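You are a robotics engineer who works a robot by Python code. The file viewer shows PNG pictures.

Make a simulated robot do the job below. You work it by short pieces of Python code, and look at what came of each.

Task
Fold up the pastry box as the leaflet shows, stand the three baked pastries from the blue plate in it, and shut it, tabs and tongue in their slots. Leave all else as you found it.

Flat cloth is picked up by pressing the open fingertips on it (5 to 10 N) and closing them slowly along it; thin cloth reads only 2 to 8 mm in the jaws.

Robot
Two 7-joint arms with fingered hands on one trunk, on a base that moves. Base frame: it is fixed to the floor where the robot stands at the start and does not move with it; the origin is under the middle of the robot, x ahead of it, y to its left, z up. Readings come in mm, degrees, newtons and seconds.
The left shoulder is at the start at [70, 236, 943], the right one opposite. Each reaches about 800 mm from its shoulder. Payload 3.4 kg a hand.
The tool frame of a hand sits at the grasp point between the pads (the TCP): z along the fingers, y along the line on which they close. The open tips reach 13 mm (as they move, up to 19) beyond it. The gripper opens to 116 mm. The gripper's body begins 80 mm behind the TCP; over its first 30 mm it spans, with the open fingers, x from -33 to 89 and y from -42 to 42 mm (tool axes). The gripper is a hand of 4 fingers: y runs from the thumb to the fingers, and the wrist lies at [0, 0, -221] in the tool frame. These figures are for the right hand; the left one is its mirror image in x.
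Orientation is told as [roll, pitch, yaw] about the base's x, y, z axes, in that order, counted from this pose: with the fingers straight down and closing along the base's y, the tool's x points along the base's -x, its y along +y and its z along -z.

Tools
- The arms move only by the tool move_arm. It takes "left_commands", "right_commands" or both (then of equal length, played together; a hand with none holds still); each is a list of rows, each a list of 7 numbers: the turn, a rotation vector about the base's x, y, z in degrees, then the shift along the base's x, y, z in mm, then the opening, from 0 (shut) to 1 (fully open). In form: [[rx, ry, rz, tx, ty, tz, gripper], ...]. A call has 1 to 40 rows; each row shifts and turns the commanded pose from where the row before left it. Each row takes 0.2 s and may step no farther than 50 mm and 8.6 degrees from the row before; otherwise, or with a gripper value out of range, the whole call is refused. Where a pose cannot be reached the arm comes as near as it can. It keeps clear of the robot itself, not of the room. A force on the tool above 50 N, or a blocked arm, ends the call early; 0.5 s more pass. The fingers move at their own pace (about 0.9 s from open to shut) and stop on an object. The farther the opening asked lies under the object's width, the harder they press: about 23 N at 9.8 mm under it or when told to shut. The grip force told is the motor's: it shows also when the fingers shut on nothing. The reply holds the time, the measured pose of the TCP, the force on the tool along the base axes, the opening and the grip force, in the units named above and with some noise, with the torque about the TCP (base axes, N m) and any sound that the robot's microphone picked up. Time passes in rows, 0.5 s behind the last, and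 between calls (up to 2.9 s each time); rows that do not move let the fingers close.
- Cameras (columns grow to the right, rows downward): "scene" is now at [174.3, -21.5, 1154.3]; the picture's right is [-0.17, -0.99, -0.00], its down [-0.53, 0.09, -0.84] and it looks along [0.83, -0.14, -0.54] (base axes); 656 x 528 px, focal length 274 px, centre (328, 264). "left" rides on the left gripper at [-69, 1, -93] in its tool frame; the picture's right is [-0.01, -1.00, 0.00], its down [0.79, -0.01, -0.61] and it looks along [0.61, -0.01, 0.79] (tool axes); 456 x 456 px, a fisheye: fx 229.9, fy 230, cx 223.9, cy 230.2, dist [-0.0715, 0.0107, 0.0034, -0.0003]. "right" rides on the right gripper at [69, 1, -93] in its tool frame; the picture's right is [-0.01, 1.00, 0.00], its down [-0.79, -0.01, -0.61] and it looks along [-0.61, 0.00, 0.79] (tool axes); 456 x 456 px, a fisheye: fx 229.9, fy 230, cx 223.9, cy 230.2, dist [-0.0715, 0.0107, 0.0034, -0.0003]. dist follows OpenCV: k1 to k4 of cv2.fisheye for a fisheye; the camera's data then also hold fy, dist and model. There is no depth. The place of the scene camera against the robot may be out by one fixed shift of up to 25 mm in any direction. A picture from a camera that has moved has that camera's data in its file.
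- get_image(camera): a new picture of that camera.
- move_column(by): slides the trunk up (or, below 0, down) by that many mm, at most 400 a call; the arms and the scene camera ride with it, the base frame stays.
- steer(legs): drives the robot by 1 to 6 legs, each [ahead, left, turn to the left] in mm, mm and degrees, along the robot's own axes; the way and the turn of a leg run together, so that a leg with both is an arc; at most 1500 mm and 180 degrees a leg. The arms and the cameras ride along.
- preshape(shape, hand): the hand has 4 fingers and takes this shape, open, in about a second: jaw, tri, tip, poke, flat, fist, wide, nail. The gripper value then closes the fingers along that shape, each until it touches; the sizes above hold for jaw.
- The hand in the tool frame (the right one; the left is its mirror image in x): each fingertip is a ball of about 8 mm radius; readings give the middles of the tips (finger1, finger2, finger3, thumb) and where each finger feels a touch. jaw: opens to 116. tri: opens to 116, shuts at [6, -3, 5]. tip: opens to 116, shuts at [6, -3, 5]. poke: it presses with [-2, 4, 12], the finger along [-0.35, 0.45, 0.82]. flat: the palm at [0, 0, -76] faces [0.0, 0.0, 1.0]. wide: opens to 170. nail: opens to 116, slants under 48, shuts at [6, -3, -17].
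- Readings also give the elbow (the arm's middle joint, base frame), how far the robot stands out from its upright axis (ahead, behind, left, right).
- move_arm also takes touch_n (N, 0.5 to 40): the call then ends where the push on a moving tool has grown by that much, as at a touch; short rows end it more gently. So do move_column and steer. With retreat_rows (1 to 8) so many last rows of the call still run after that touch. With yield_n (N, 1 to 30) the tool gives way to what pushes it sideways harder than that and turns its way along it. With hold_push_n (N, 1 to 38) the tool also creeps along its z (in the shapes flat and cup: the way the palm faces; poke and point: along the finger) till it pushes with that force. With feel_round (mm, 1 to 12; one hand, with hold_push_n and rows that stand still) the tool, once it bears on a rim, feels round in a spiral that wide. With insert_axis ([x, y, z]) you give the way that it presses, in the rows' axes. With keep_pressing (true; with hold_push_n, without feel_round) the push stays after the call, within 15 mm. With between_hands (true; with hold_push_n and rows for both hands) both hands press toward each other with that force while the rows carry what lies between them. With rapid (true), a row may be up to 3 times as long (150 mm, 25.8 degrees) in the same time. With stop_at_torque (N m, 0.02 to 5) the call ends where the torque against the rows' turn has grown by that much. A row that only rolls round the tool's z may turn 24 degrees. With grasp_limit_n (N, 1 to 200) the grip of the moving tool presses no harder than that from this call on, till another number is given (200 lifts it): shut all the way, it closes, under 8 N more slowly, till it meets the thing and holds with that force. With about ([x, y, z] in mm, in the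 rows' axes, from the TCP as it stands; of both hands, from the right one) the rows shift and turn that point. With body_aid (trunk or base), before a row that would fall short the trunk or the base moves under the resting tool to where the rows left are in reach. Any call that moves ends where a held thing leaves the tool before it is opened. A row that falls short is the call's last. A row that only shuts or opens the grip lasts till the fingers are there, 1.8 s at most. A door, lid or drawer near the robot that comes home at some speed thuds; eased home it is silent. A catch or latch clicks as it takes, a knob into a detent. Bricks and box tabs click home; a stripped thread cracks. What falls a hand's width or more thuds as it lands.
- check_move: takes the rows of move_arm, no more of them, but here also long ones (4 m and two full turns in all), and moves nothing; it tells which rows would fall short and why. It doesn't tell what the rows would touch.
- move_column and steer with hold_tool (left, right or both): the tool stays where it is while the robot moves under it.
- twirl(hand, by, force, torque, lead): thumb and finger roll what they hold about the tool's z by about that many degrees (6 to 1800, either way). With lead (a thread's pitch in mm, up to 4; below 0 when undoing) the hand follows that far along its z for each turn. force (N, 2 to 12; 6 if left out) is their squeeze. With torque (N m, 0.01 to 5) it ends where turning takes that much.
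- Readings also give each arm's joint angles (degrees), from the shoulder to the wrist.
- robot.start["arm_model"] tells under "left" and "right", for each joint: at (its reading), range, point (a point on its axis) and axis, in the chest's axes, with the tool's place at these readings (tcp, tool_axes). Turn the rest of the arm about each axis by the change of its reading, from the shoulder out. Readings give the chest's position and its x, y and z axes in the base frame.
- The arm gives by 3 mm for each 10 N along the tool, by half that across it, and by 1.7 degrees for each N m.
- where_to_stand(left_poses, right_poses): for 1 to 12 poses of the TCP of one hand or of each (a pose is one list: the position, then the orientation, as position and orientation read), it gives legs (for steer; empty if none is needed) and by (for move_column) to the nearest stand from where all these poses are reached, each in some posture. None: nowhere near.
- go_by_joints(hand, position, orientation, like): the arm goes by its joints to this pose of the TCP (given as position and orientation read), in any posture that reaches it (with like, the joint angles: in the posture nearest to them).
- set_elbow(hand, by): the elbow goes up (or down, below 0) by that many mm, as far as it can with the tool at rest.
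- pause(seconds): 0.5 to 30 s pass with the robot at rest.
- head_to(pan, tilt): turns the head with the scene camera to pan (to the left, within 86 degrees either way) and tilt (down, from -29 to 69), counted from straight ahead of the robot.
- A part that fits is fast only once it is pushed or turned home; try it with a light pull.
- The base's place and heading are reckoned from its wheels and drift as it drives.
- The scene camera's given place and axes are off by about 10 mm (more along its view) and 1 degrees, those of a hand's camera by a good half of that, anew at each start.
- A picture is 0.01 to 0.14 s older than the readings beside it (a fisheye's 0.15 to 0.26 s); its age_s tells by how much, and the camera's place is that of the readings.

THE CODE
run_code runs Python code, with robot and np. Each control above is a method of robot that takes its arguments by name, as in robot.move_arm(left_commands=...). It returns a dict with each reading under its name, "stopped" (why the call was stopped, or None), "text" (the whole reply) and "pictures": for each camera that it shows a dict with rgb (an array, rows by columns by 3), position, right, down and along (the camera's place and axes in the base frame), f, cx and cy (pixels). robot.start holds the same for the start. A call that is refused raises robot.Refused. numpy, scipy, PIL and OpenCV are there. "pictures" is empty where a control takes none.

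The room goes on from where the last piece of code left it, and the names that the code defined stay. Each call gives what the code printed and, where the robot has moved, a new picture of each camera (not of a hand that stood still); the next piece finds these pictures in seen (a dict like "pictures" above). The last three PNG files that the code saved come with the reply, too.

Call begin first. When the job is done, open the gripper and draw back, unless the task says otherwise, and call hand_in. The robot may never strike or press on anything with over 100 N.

Request:
begin()

```text
The code runs in /workdir/runs/start0.
t: 0.0
left_position: [451.1, 73.2, 1053.2]
left_orientation: [0.2, 0.0, 0.1]
left_ft_force: [-0.2, -0.4, -0.1]
left_ft_torque: [-0.02, -0.01, -0.01]
left_grip_width: 115.8
left_gripper_force: 0.1
left_shape: jaw
left_fingertips: [[-18.5, 65.9, 5.6], [18.7, 66.3, 5.2], [18.9, -66.5, 5.5], [-18.9, -66.0, 4.5]]
left_joint angles: [133.9, 13.5, -95.0, 59.7, -54.1, 115.1, -37.5]
left_elbow: [266.4, 272.0, 1132.5]
right_position: [366.0, -188.7, 1006.9]
right_orientation: [0.0, 0.1, 0.0]
right_ft_force: [0.3, 0.3, -0.6]
right_ft_torque: [0.04, 0.01, 0.01]
right_grip_width: 116.1
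right_gripper_force: 0.0
right_shape: jaw
right_fingertips: [[18.3, 66.1, 4.8], [-19.3, 66.3, 4.6], [-19.3, -65.6, 5.1], [18.5, -65.9, 4.8]]
right_joint angles: [132.7, 46.7, -87.9, 100.6, -52.4, 115.2, 153.2]
right_elbow: [221.2, -414.2, 1086.9]
trunk travel left (down, up): [-450.0, 490.0]
robot x, y, heading: [-0.0, 0.7, -0.1]
stands out: [548.0, 263.0, 340.0, 481.0]
chest position: [2.5, -0.6, 942.8]
chest axes: [[1.0, 0.0, -0.0026], [0.0, 1.0, 0.0006], [0.0026, -0.0006, 1.0]]
head pan, tilt: [-9.7, 32.6]
at 0 s; pictures: scene, right, left
```

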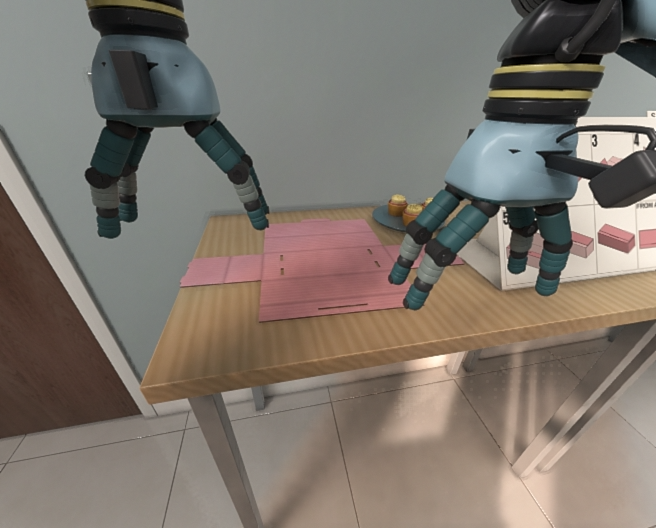

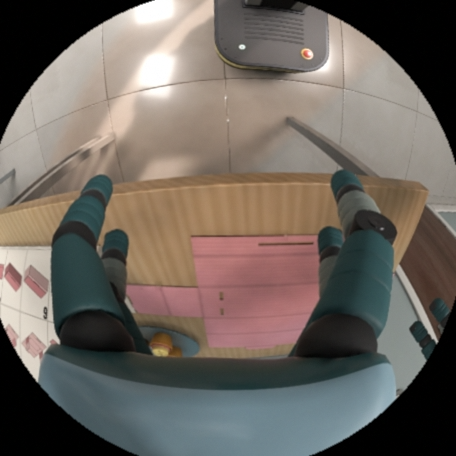

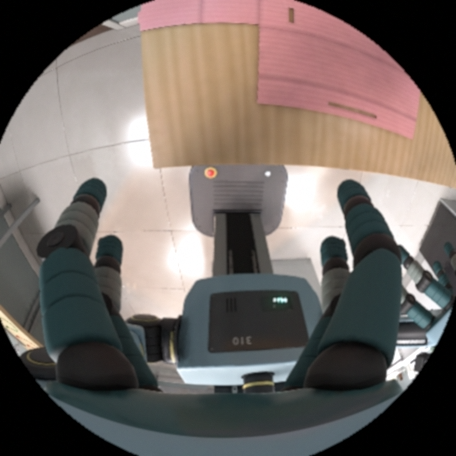

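```python
import json, os
print(os.getcwd(), os.listdir('.'))
print([k for k in robot.start.keys()])
print(robot.start['arm_model'])
for k,v in robot.start['pictures'].items():
    print(k, {a:(b if a!='rgb' else b.shape) for a,b in v.items()})
print([m for m in dir(robot) if not m.startswith('_')])
```

```text
/workdir/runs/start0 ['now.json', '.link', '.new', '.mark', '.shown', 'printed.txt', 'pics']
['stopped', 'text', 't', 'left_position', 'left_orientation', 'left_ft_force', 'left_ft_torque', 'left_grip_width', 'left_gripper_force', 'left_shape', 'left_fingertips', 'left_joint angles', 'left_elbow', 'right_position', 'right_orientation', 'right_ft_force', 'right_ft_torque', 'right_grip_width', 'right_gripper_force', 'right_shape', 'right_fingertips', 'right_joint angles', 'right_elbow', 'trunk travel left (down, up)', 'robot x, y, heading', 'stands out', 'chest position', 'chest axes', 'head pan, tilt', 'pictures', 'arm_model']
{'left': {'at': [133.94, 13.53, -94.96, 59.74, -54.07, 115.15, -37.48], 'range': [[-66.0, 170.0], [-23.0, 147.0], [-147.0, 147.0], [2.0, 144.0], [-164.0, 164.0], [-115.0, 115.0], [-172.0, 172.0]], 'point': [[67.6, 169.8, 0.2], [67.6, 236.7, 0.1], [124.9, 255.9, 55.6], [265.1, 273.0, 188.0], [332.4, 223.0, 244.8], [445.6, 74.8, 333.1], [445.9, 74.8, 278.1]], 'axis': [[0.0, -1.0, 0.0006], [-0.6958, 0.0004, 0.7183], [-0.6983, -0.2344, -0.6763], [0.6786, 0.0837, -0.7297], [-0.5485, 0.7184, -0.4277], [0.7937, 0.6083, 0.0038], [-0.0049, 0.0001, 1.0]], 'slides': [False, False, False, False, False, False, False], 'tcp': [446.7, 74.7, 111.7], 'tool_axes': [[-1.0, 0.0003, -0.0049], [0.0003, 1.0, -0.0001], [0.0049, -0.0001, -1.0]]}, 'right': {'at': [132.69, 46.72, -87.86, 100.6, -52.41, 115.19, 153.16], 'range': [[-66.0, 170.0], [-23.0, 147.0], [-147.0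, 147.0], [2.0, 144.0], [-164.0, 164.0], [-115.0, 115.0], [-172.0, 172.0]], 'point': [[67.6, -168.6, 0.4], [67.6, -235.5, 0.4], [108.8, -295.2, 38.7], [219.6, -414.9, 143.0], [276.0, -353.4, 200.3], [360.0, -186.7, 288.4], [360.3, -186.7, 233.4]], 'axis': [[0.0, -1.0, 0.0006], [0.6799, -0.0005, -0.7333], [0.5027, -0.7278, 0.4665], [-0.6993, -0.0251, 0.7144], [0.4071, 0.8075, 0.4269], [-0.8922, 0.4517, -0.0037], [0.0039, -0.0004, -1.0]], 'slides': [False, False, False, False, False, False, False], 'tcp': [360.9, -186.8, 67.0], 'tool_axes': [[-1.0, 0.0002, -0.0039], [0.0002, 1.0, -0.0004], [0.0039, -0.0004, -1.0]]}}
scene {'position': array([ 174.3,  -21.5, 1154.3]), 'right': array([-1.689e-01, -9.856e-01, -2.000e-04]), 'down': array([-0.5332,  0.0915, -0.841 ]), 'along': array([ 0.829 , -0.1419, -0.541 ]), 'f': 273.7, 'cx': 328.0, 'cy': 264.0, 'age_s': 0.045, 'rgb': (528, 656, 3)}
right {'position': array([ 296.9, -188.8, 1101. ]), 'right': array([9.e-03, 1.e+00, 7.e-04]), 'down': array([ 0.7954, -0.0076,  0.6061]), 'along': array([ 0.6061, -0.0048, -0.7953]), 'f': 229.9, 'cx': 223.9, 'cy': 230.2, 'fy': 230.0, 'dist': array([-0.0715,  0.0107,  0.0034, -0.0003]), 'model': 'fisheye', 'age_s': 0.206, 'rgb': (456, 456, 3)}
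left {'position': array([ 522.1,   73.7, 1146.2]), 'right': array([ 0.0105, -1.    , -0.0013]), 'down': array([-0.7945, -0.0092,  0.6072]), 'along': array([-0.6072, -0.0054, -0.7946]), 'f': 229.9, 'cx': 223.9, 'cy': 230.2, 'fy': 230.0, 'dist': array([-0.0715,  0.0107,  0.0034, -0.0003]), 'model': 'fisheye', 'age_s': 0.25, 'rgb': (456, 456, 3)}
['Refused', 'start']
at 0 s; pictures: none, as the robot has not moved
```

```python
import numpy as np, cv2
from PIL import Image
from scipy.spatial.transform import Rotation as Rot
np.set_printoptions(precision=1, suppress=True, linewidth=160)
S = dict(robot.start)
def upd(r):
    for k,v in r.items():
        if k not in ('pictures',): S[k]=v
    return r
R0 = np.diag([-1.,1.,-1.])
def ori2R(o): return Rot.from_euler('xyz', o, degrees=True).as_matrix() @ R0
def R2ori(R): return Rot.from_matrix(R @ R0.T).as_euler('xyz', degrees=True)
def save(img, name, scale=1, crop=None):
    a = img['rgb'] if isinstance(img, dict) else img
    if crop is not None:
        x0,y0,x1,y1 = crop; a = a[y0:y1, x0:x1]
    im = Image.fromarray(np.ascontiguousarray(a))
    if scale!=1: im = im.resize((int(im.width*scale), int(im.height*scale)), Image.LANCZOS)
    im.save(name)
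def ray(p,u,v):
    if p.get('model')=='fisheye':
        x=(u-p['cx'])/p['f']; y=(v-p['cy'])/p['fy']; td=np.hypot(x,y); k=p['dist']; th=td
        for _ in range(20):
            f=th*(1+k[0]*th**2+k[1]*th**4+k[2]*th**6+k[3]*th**8)-td
            df=1+3*k[0]*th**2+5*k[1]*th**4+7*k[2]*th**6+9*k[3]*th**8
            th-=f/df
        s=np.sin(th)/td if td>1e-9 else 1
        d=np.array([x*s,y*s,np.cos(th)])
    else:
        d=np.array([(u-p['cx'])/p['f'],(v-p['cy'])/p['f'],1.]); d/=np.linalg.norm(d)
    return d[0]*np.array(p['right'])+d[1]*np.array(p['down'])+d[2]*np.array(p['along'])
def hit(p,u,v,z):
    d=ray(p,u,v); o=np.array(p['position']); return o+d*(z-o[2])/d[2]
def proj(p,P):
    P=np.asarray(P,float); D=P-np.array(p['position'])
    x=D@np.array(p['right']); y=D@np.array(p['down']); z=D@np.array(p['along'])
    if p.get('model')=='fisheye':
        r=np.hypot(x,y); th=np.arctan2(r,z); k=p['dist']
        td=th*(1+k[0]*th**2+k[1]*th**4+k[2]*th**6+k[3]*th**8); s=td/np.maximum(r,1e-9)
        return np.stack([p['cx']+p['f']*x*s, p['cy']+p['fy']*y*s],-1)
    return np.stack([p['cx']+p['f']*x/z, p['cy']+p['f']*y/z],-1)
def tri(obs):
    A=np.zeros((3,3)); b=np.zeros(3)
    for p,u,v in obs:
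        d=ray(p,u,v); M=np.eye(3)-np.outer(d,d); A+=M; b+=M@np.array(p['position'])
    P=np.linalg.solve(A,b)
    return P,[np.round(proj(p,P)-[u,v],1) for p,u,v in obs]
def pic(c):
    r=robot.get_image(camera=c); 
    return r['pictures'][c]
r=upd(robot.move_arm(right_commands=[[0,0,0,-15,20,0,1]]*4))
print(r['text'])
r=upd(robot.head_to(pan=-40,tilt=25))
p=pic('scene'); save(p,'a.png',2)
```

```text
t: 2.2
left_position: [450.8, 73.5, 1053.1]
left_orientation: [0.2, 0.1, 0.1]
left_ft_force: [-0.1, -0.4, -0.3]
left_ft_torque: [0.02, 0.0, 0.0]
left_grip_width: 115.8
left_gripper_force: 0.0
left_shape: jaw
left_fingertips: [[-18.5, 65.9, 5.6], [18.7, 66.3, 5.2], [18.9, -66.5, 5.5], [-18.9, -66.0, 4.5]]
left_joint angles: [133.9, 13.6, -95.0, 59.9, -54.1, 115.1, -37.4]
left_elbow: [266.4, 272.0, 1132.5]
right_position: [306.3, -106.3, 1009.3]
right_orientation: [0.1, 0.1, 0.0]
right_ft_force: [-0.1, -0.6, -0.2]
right_ft_torque: [-0.01, 0.02, 0.01]
right_grip_width: 116.1
right_gripper_force: 0.1
right_shape: jaw
right_fingertips: [[18.3, 66.1, 4.8], [-19.3, 66.3, 4.6], [-19.3, -65.6, 5.1], [18.5, -65.9, 4.8]]
right_joint angles: [148.7, 36.9, -98.9, 106.2, -37.4, 102.5, 161.7]
right_elbow: [198.6, -377.8, 1143.2]
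right joints allow a turn about the tool's z of: [20.0, -340.0]
trunk travel left (down, up): [-450.0, 490.0]
robot x, y, heading: [-0.0, 0.7, -0.1]
stands out: [547.0, 263.0, 340.0, 442.0]
chest position: [2.3, -0.7, 943.8]
chest axes: [[1.0, 0.0, -0.0024], [0.0, 1.0, 0.0003], [0.0024, -0.0003, 1.0]]
head pan, tilt: [-9.7, 32.6]
at 4 s; pictures: scene, right, a.png
```

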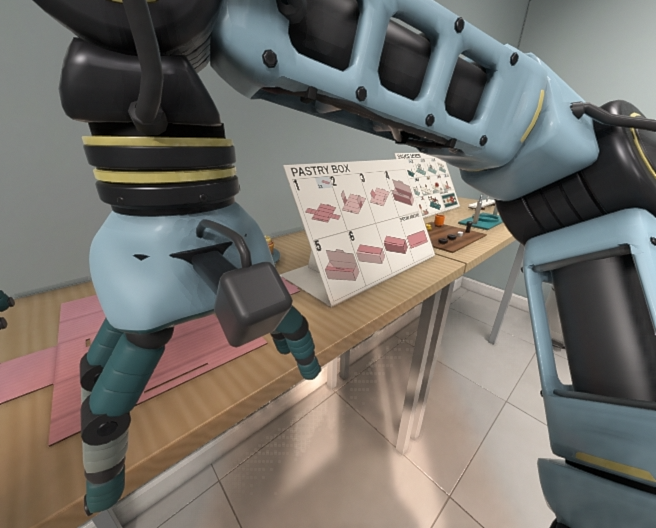

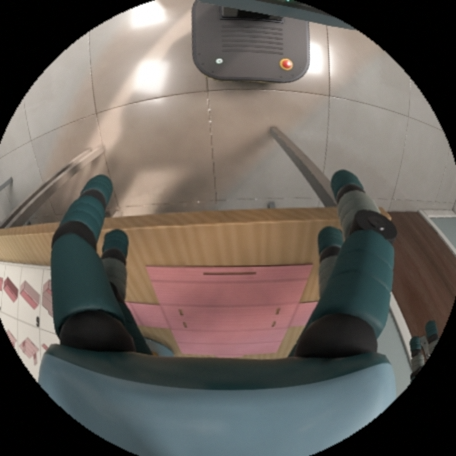

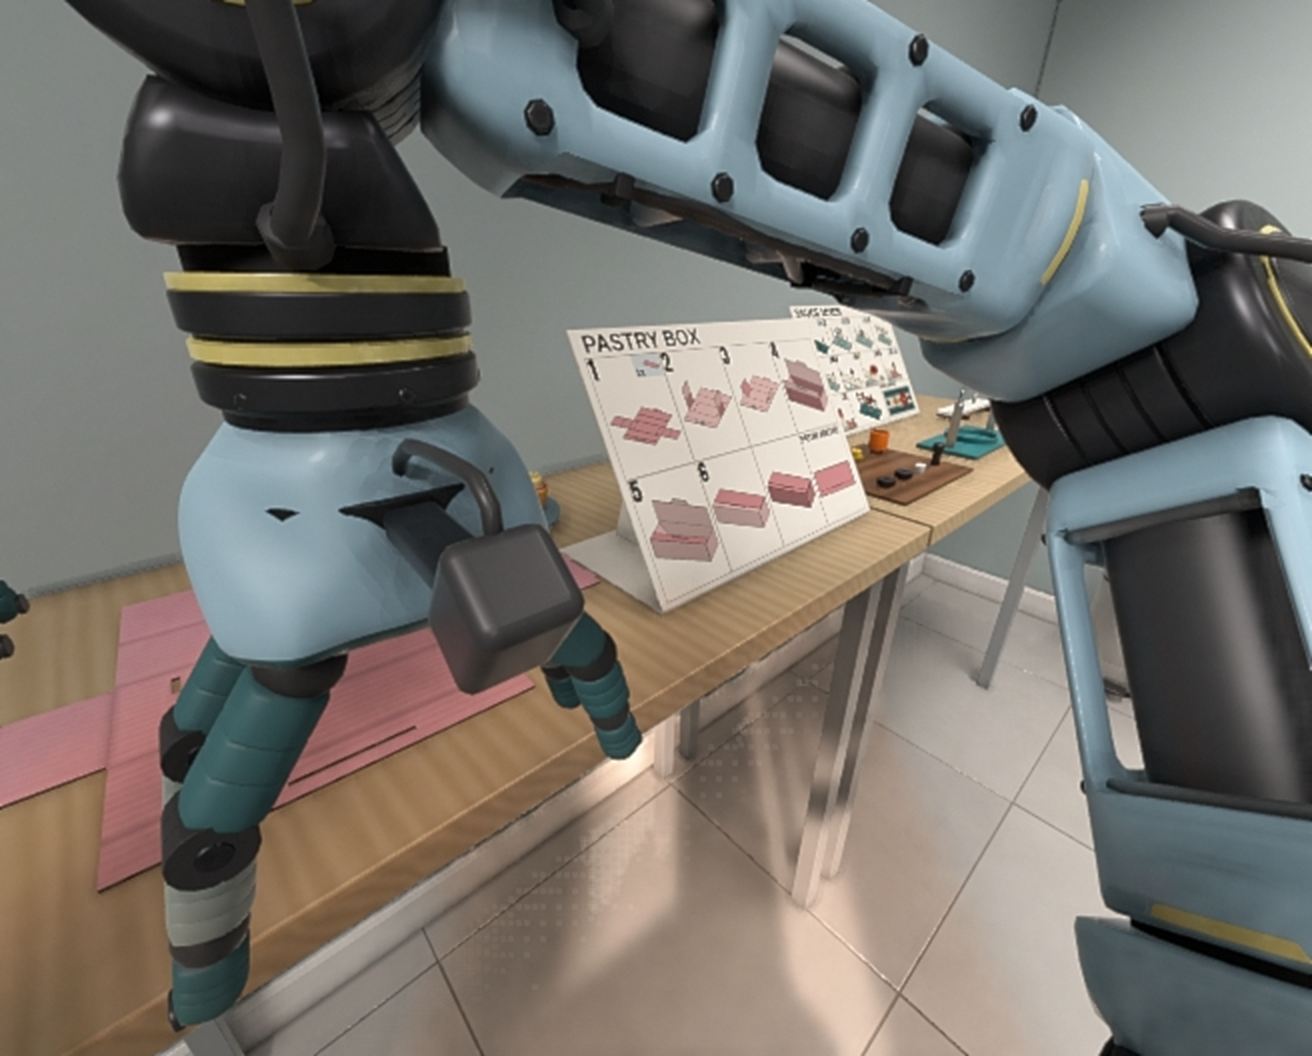

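```python
P0=robot.start['pictures']
print(tri([(P0['scene'],259,321),(P0['left'],258,103),(seen['right'],312,265)]))
print(tri([(P0['right'],191,237),(P0['left'],414,138),(seen['right'],147,266),(p,267,342)]))
print('table corner',tri([(P0['scene'],141,388),(P0['left'],153,167)]))
print('leaflet bl',tri([(P0['scene'],502,290),(p,332,306)]))
for uv in [(332,306),(435,256)]:
    print(hit(p,*uv,850))
save(P0['scene'],'a.png',2)
```

```text
(array([497.2,  32.8, 854.5]), [array([-1., -2.]), array([-1.1,  0.9]), array([-1.7, -1.2])])
(array([ 498.1, -238.2,  856.3]), [array([-1.4,  1.9]), array([-4. ,  0.2]), array([-2. ,  0.4]), array([-0.7, -1.7])])
table corner (array([408. , 171.8, 848. ]), [array([-2.6,  0.2]), array([ 1.7, -0.7])])
leaflet bl (array([ 497.9, -386.5,  858.6]), [array([-0. , -1.6]), array([0.4, 1.4])])
[ 511.8 -397.6  850. ]
[ 514.5 -801.1  850. ]
at 4 s; pictures: a.png
```

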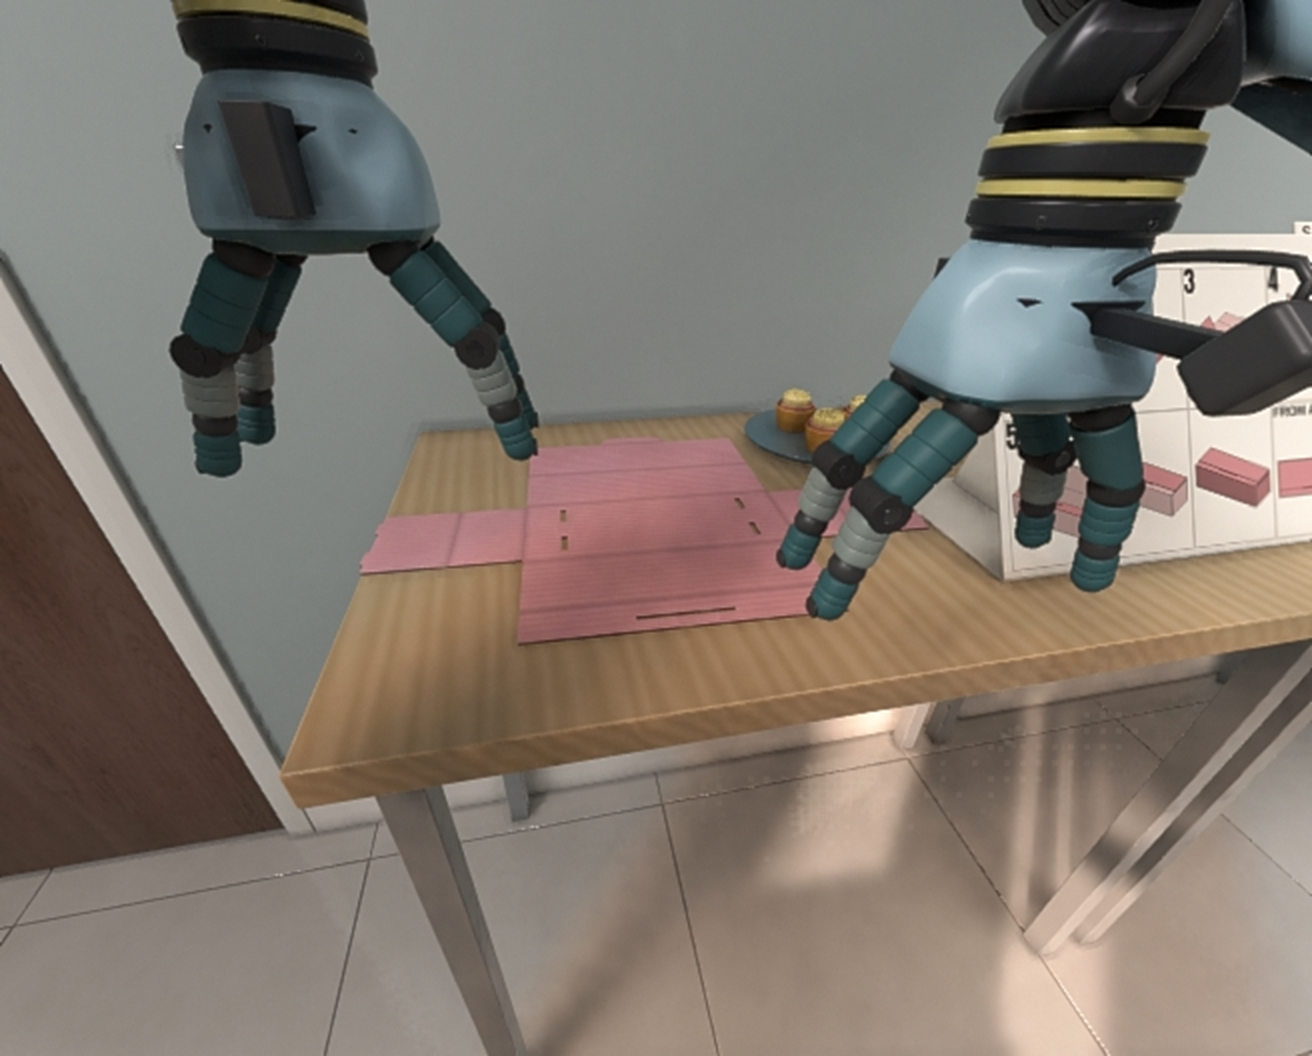

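```python
G={'left':1.0,'right':1.0}
def pos(h): return np.array(S[h+'_position'],float)
def rot(h): return ori2R(S[h+'_orientation'])
def rows_to(h,P=None,R=None,g=None,step=40,astep=7,n=None,P0=None,Rs=None):
    p0=pos(h) if P0 is None else np.array(P0,float); r0=rot(h) if Rs is None else Rs
    dp=np.zeros(3) if P is None else np.array(P,float)-p0
    if R is not None and np.shape(R)==(3,): R=ori2R(R)
    rv=np.zeros(3) if R is None else Rot.from_matrix(R@r0.T).as_rotvec(degrees=True)
    if n is None: n=int(max(1,np.ceil(np.linalg.norm(dp)/step),np.ceil(np.linalg.norm(rv)/astep)))
    g=G[h] if g is None else g
    return [[*(rv/n),*(dp/n),g] for _ in range(n)]
def brief(r=None,hands=('left','right')):
    for h in hands:
        print(h[0].upper(),'p',np.array(S[h+'_position']),'o',np.array(S[h+'_orientation']),'F',np.array(S[h+'_ft_force']),'w',S[h+'_grip_width'],'gf',S[h+'_gripper_force'])
    if r is not None:
        if r.get('stopped'): print('  STOPPED:',r['stopped'])
        for l in r['text'].split('\n'):
            k=l.split(':')[0]
            if not any(k.startswith(x) for x in ['t','left_position','left_orientation','left_ft','left_grip','left_shape','left_fingertips','left_joint','left_elbow','right_position','right_orientation','right_ft','right_grip','right_shape','right_fingertips','right_joint','right_elbow','robot x','stands out','chest','head pan','left joints allow','right joints allow']) or (k.startswith('t') and k!='t' and not k.startswith('trunk travel')): print('  |',l)
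def mv(h,rows,quiet=False,**kw):
    rows=[[float(x) for x in r] for r in rows]
    r=upd(robot.move_arm(**{h+'_commands':rows},**kw)); G[h]=rows[-1][6]
    if not quiet: brief(r,(h,))
    return r
def go(h,P=None,R=None,g=None,step=40,astep=7,n=None,quiet=False,**kw):
    return mv(h,rows_to(h,P,R,g,step,astep,n),quiet=quiet,**kw)
def chk(h,rows):
    r=robot.check_move(**{h+'_commands':[[float(x) for x in r] for r in rows]}); print(r['text']); return r
rows=rows_to('right',[330,-500,1010],[0,-40,0])
r=chk('right',rows)
```

```text
right hand would fall short: row 7, 8, 9, 10 (row 7: joint 1, 6 at its end (1 is at the shoulder); short by 38.0 mm and 4.0 degrees; another posture of the arm reaches the last pose; with body_aid the robot looks for a place from which the rows are in reach)
right fingertips at the last pose, as now bent (base frame): [[318.0, -435.0, 994.0], [347.0, -435.0, 1018.0], [347.0, -567.0, 1018.0], [318.0, -567.0, 994.0]]
at 4 s; pictures: scene
```

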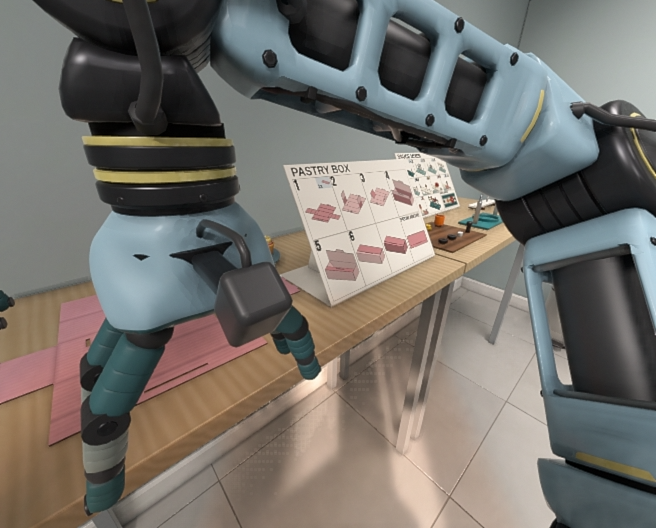

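```python
r=upd(robot.move_column(by=250,hold_tool='both')); brief(r); print(S['left_joint angles'],S['right_joint angles'],S['chest position'])
rows=rows_to('right',[330,-500,1010],[0,-40,0])
r=chk('right',rows)
```

```text
L p [ 451.6   73.2 1052.5] o [0.2 0.1 0.1] F [-0.1  0.2 -0.2] w 115.8 gf 0.0
R p [ 306.8 -107.  1007.7] o [0.1 0.1 0. ] F [-0.6 -0.6 -0.4] w 116.1 gf 0.1
[116.1, 27.8, -106.4, 98.5, -67.8, 83.6, -23.9] [136.2, 36.7, -123.5, 136.2, -64.7, 64.3, 172.7] [2.4, 0.7, 1192.9]
right hand would fall short: row 2, 3, 4, 5, 6, 7, 8, 9, 10 (row 2: joint 4 at its end (1 is at the shoulder); short by 25.0 mm and 3.0 degrees; another posture of the arm reaches the last pose; with body_aid the robot looks for a place from which the rows are in reach)
right fingertips at the last pose, as now bent (base frame): [[319.0, -434.0, 995.0], [348.0, -434.0, 1019.0], [348.0, -566.0, 1020.0], [318.0, -566.0, 995.0]]
at 8 s; pictures: scene
```

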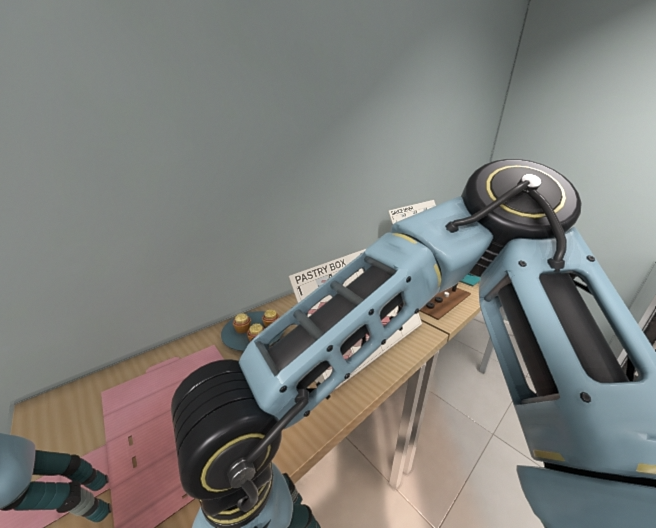

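```python
rows=rows_to('right',[420,-200,1030],[0,-20,0])
rows+=rows_to('right',[430,-500,1030],[0,-40,0],P0=[420,-200,1030],Rs=ori2R([0,-20,0]))
r=chk('right',rows)
if 'short' not in r['text']:
    mv('right',rows); print(S['right_joint angles'],S['right_elbow'])
    p=pic('right'); Image.fromarray(p['rgb']).rotate(180).resize((1368,1368),Image.LANCZOS).save('a.png')
```

```text
every row is in reach
right fingertips at the last pose, as now bent (base frame): [[418.0, -434.0, 1015.0], [447.0, -434.0, 1040.0], [447.0, -566.0, 1040.0], [418.0, -566.0, 1015.0]]
R p [ 432.  -501.6 1031. ] o [  0.  -40.1  -0.2] F [ 0.4  0.3 -0.6] w 116.1 gf 0.1
[130.5, 118.4, -115.8, 119.3, -103.4, 68.1, 93.6] [-3.9, -491.1, 1111.1]
at 12 s; pictures: scene, right, a.png
```

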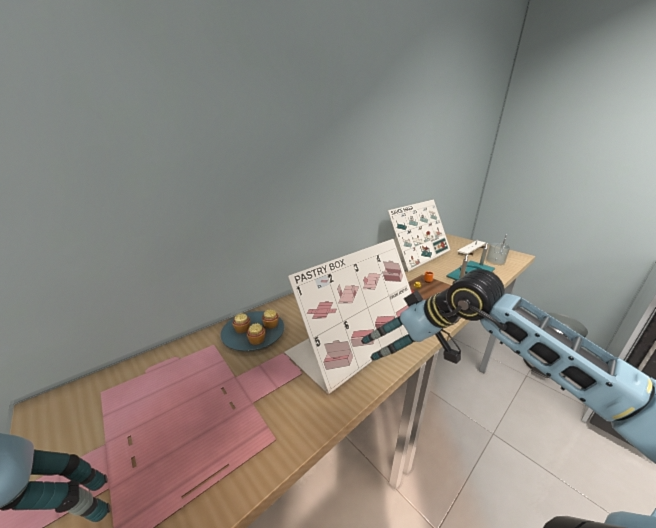

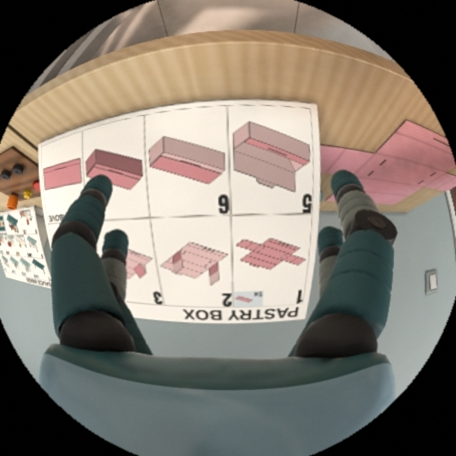

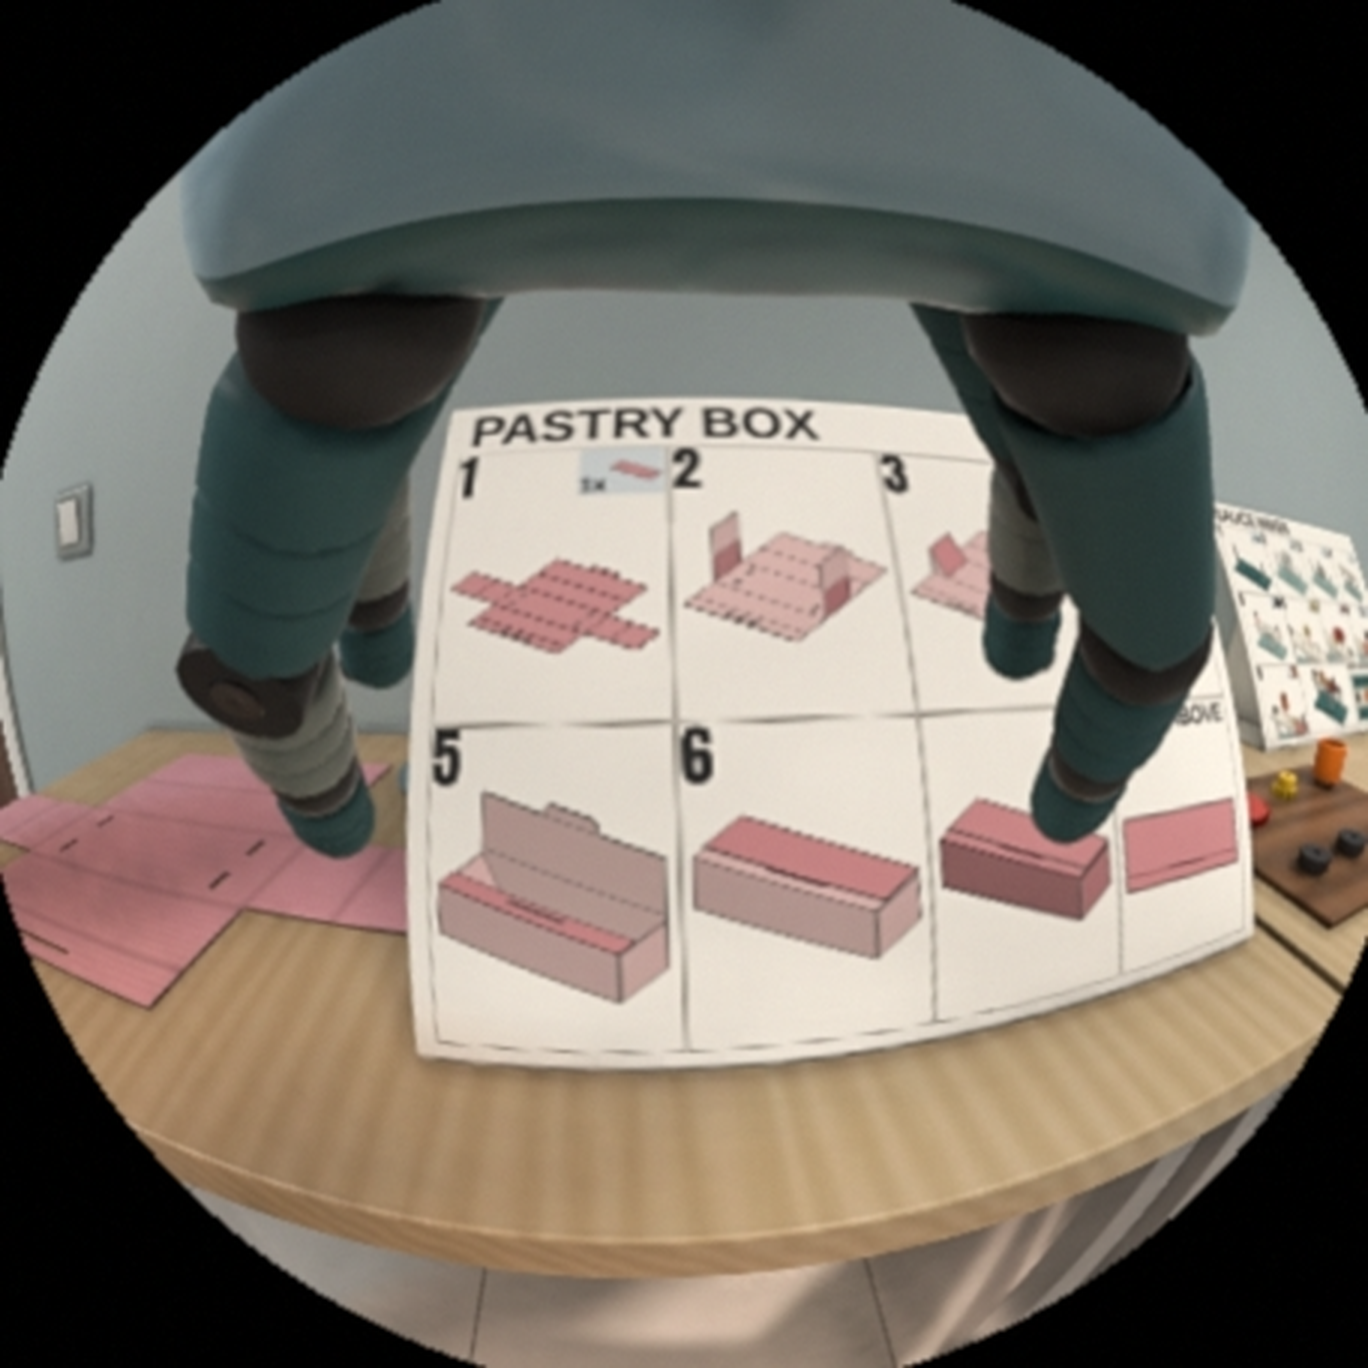

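```python
ps=seen['scene']; pr=seen['right']
print('TL',tri([(ps,289,276),(pr,305,319)]))
print('BL',tri([(ps,329,392),(pr,317,104)]))
print('BR',hit(pr,38,143,853))
print(pr['position'])
```

```text
TL (array([ 649. , -383.2, 1119.7]), [array([ 0.1, -0.3]), array([ 0.3, -0.4])])
BL (array([ 507.7, -387.7,  857. ]), [array([0., 0.]), array([-0. ,  0.1])])
BR [ 532.4 -820.1  853. ]
[ 320.2 -501.6 1057.2]
at 12 s; pictures: none, as the robot has not moved
```

```python
def undist(p,f=400,size=(900,900),Rv=None):
    # virtual pinhole view; Rv columns: right, down, along in base
    w,h=size
    if Rv is None: Rv=np.stack([p['right'],p['down'],p['along']],1)
    u,v=np.meshgrid(np.arange(w),np.arange(h))
    D=np.stack([(u-w/2)/f,(v-h/2)/f,np.ones_like(u,float)],-1)@Rv.T
    uv=proj(p,D*100+np.array(p['position'])).astype(np.float32)
    return cv2.remap(p['rgb'],uv[...,0],uv[...,1],cv2.INTER_CUBIC)
def avgpic(c,n=4):
    ps=[pic(c) for _ in range(n)]
    p=dict(ps[-1]); p['rgb']=np.mean([q['rgb'].astype(float) for q in ps],0).round().astype(np.uint8); return p
LF={}
for i,y in enumerate([-545,-650,-745]):
    r=go('right',[558+i*5,y,1055],[0,-25,0],step=30)
    p=avgpic('right'); LF[i]=p
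    Rv=np.stack([-p['right'],-p['down'],p['along']],1)
    save(undist(p,f=1100,size=(1000,800),Rv=Rv),'abc'[i]+'.png')
```

```text
R p [ 554.5 -541.2 1053.3] o [  0.2 -24.9   0. ] F [-0.3  0.1 -0.5] w 116.1 gf 0.1
R p [ 563.4 -652.  1054.3] o [  0.3 -25.   -0.2] F [-0.2  0.5 -0.4] w 116.1 gf 0.2
R p [ 562.9 -656.8 1053.7] o [  0.1 -25.   -0.1] F [-0.3  0.6  0.2] w 116.1 gf 0.1
  | right hand out of reach, approached as far as the arm can: row 1 (row 1: the arm is stretched; short by 21.0 mm and 0.0 degrees)
at 16 s; pictures: scene, right, a.png, b.png, c.png
```

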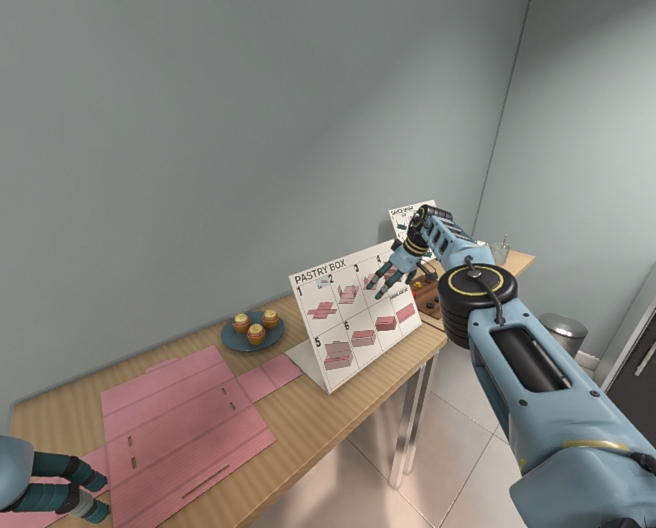

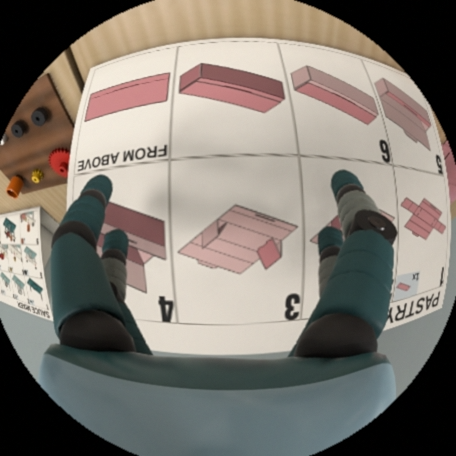

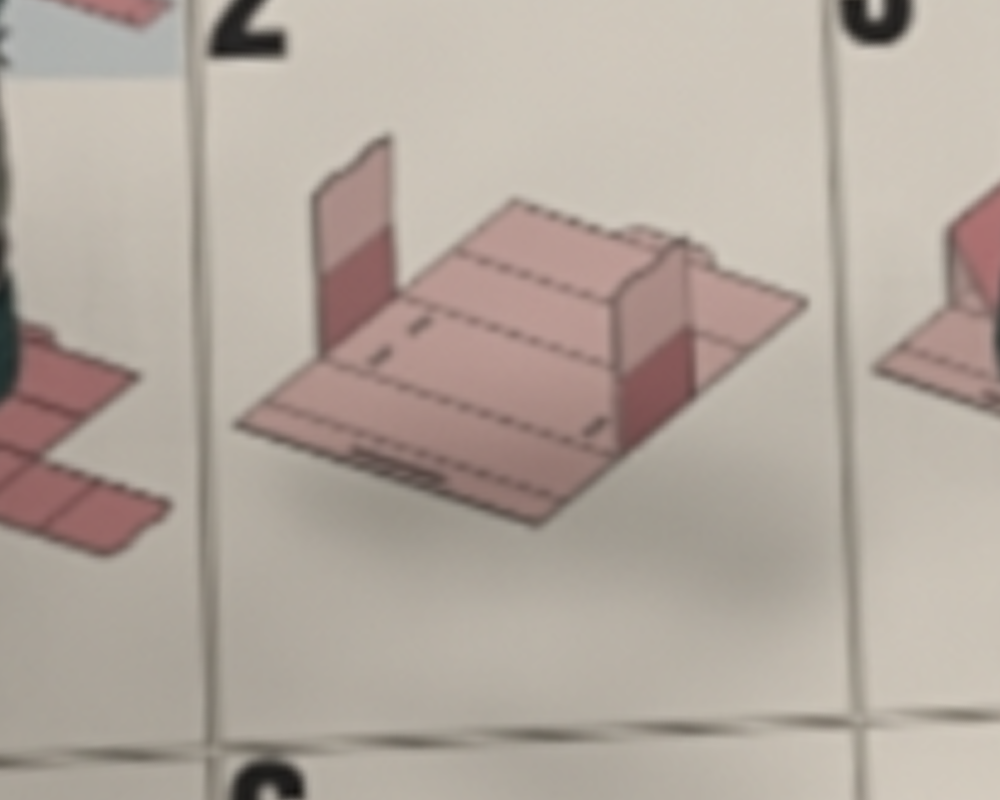

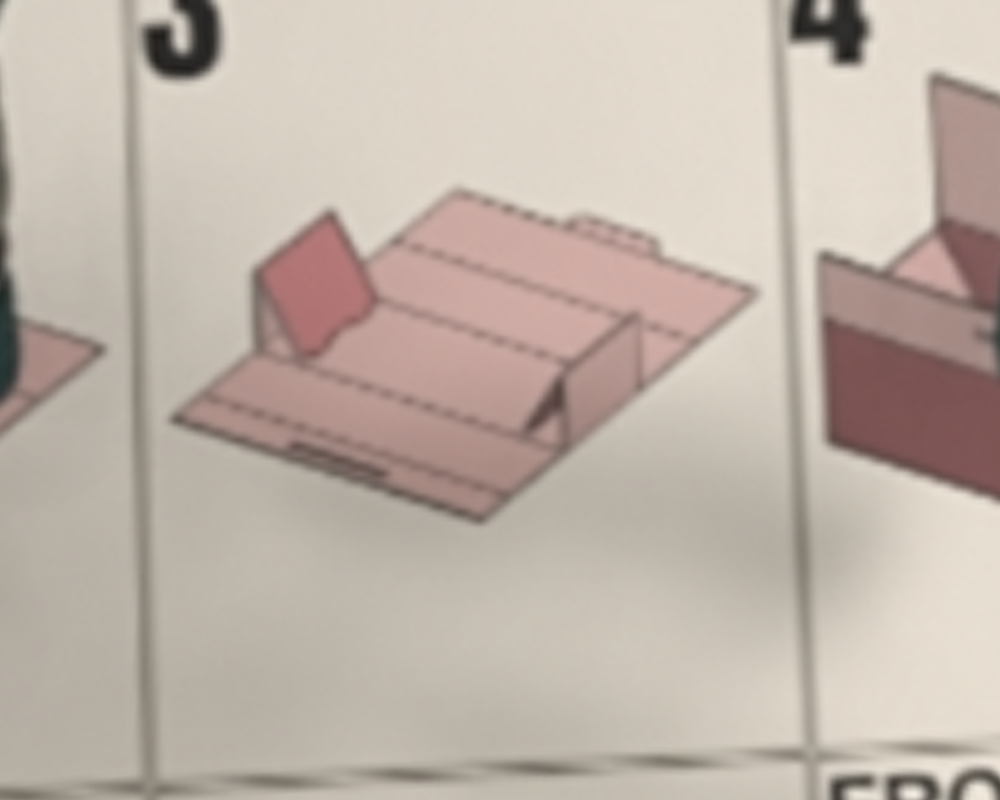

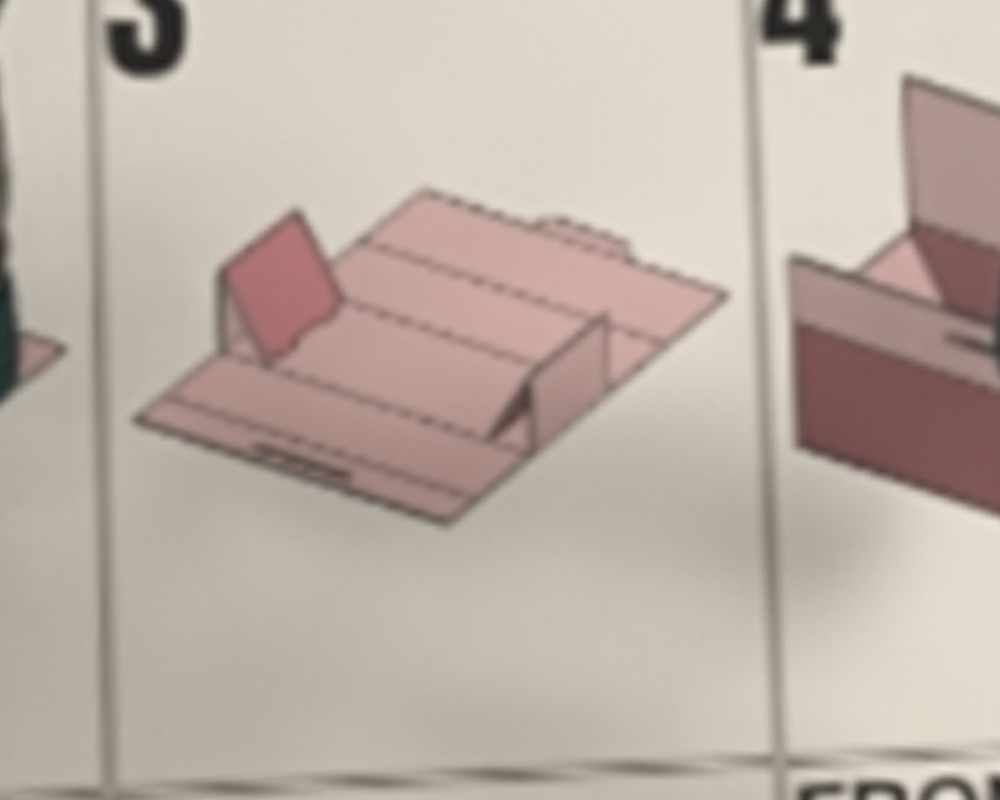

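```python
def leafview(p,y0,y1,s0,s1,k=5):
    # orthographic view of the leaflet plane
    O=np.array([507.7,-387.7,857.]); ey=np.array([532.4-507.7,-820.1+387.7,0]); ey/=np.linalg.norm(ey)
    es=np.array([649-507.7,4.5,1119.7-857]); es-=ey*(es@ey); es/=np.linalg.norm(es)
    a,b=np.meshgrid(np.arange(y0,y1,1/k),np.arange(s1,s0,-1/k))
    uv=proj(p,O+a[...,None]*ey+b[...,None]*es).astype(np.float32)
    return cv2.remap(p['rgb'],uv[...,0],uv[...,1],cv2.INTER_CUBIC)
r=go('right',[550,-660,1050],[0,-25,-20],step=30)
p=avgpic('right'); LF[3]=p; save(leafview(p,280,450,130,290,6),'a.png')
r=go('right',[490,-600,965],[0,-25,0],step=30)
p=avgpic('right'); LF[4]=p; save(leafview(p,100,440,0,150,4),'b.png')
r=go('right',[490,-490,965],[0,-25,0],step=30)
p=avgpic('right'); LF[5]=p; save(leafview(p,0,230,0,150,6),'c.png')
```

```text
R p [ 550.9 -658.4 1052.3] o [ -0.4 -25.1 -19.8] F [-0.3 -0.5 -0.6] w 116.1 gf 0.1
R p [ 490.3 -599.6  966.1] o [  0.1 -25.    0. ] F [0.  0.2 0.8] w 116.1 gf 0.2
R p [ 489.4 -487.6  963.5] o [  0.  -25.   -0.1] F [-0.2 -0.1  0. ] w 116.1 gf 0.1
at 20 s; pictures: scene, right, a.png, b.png, c.png
```

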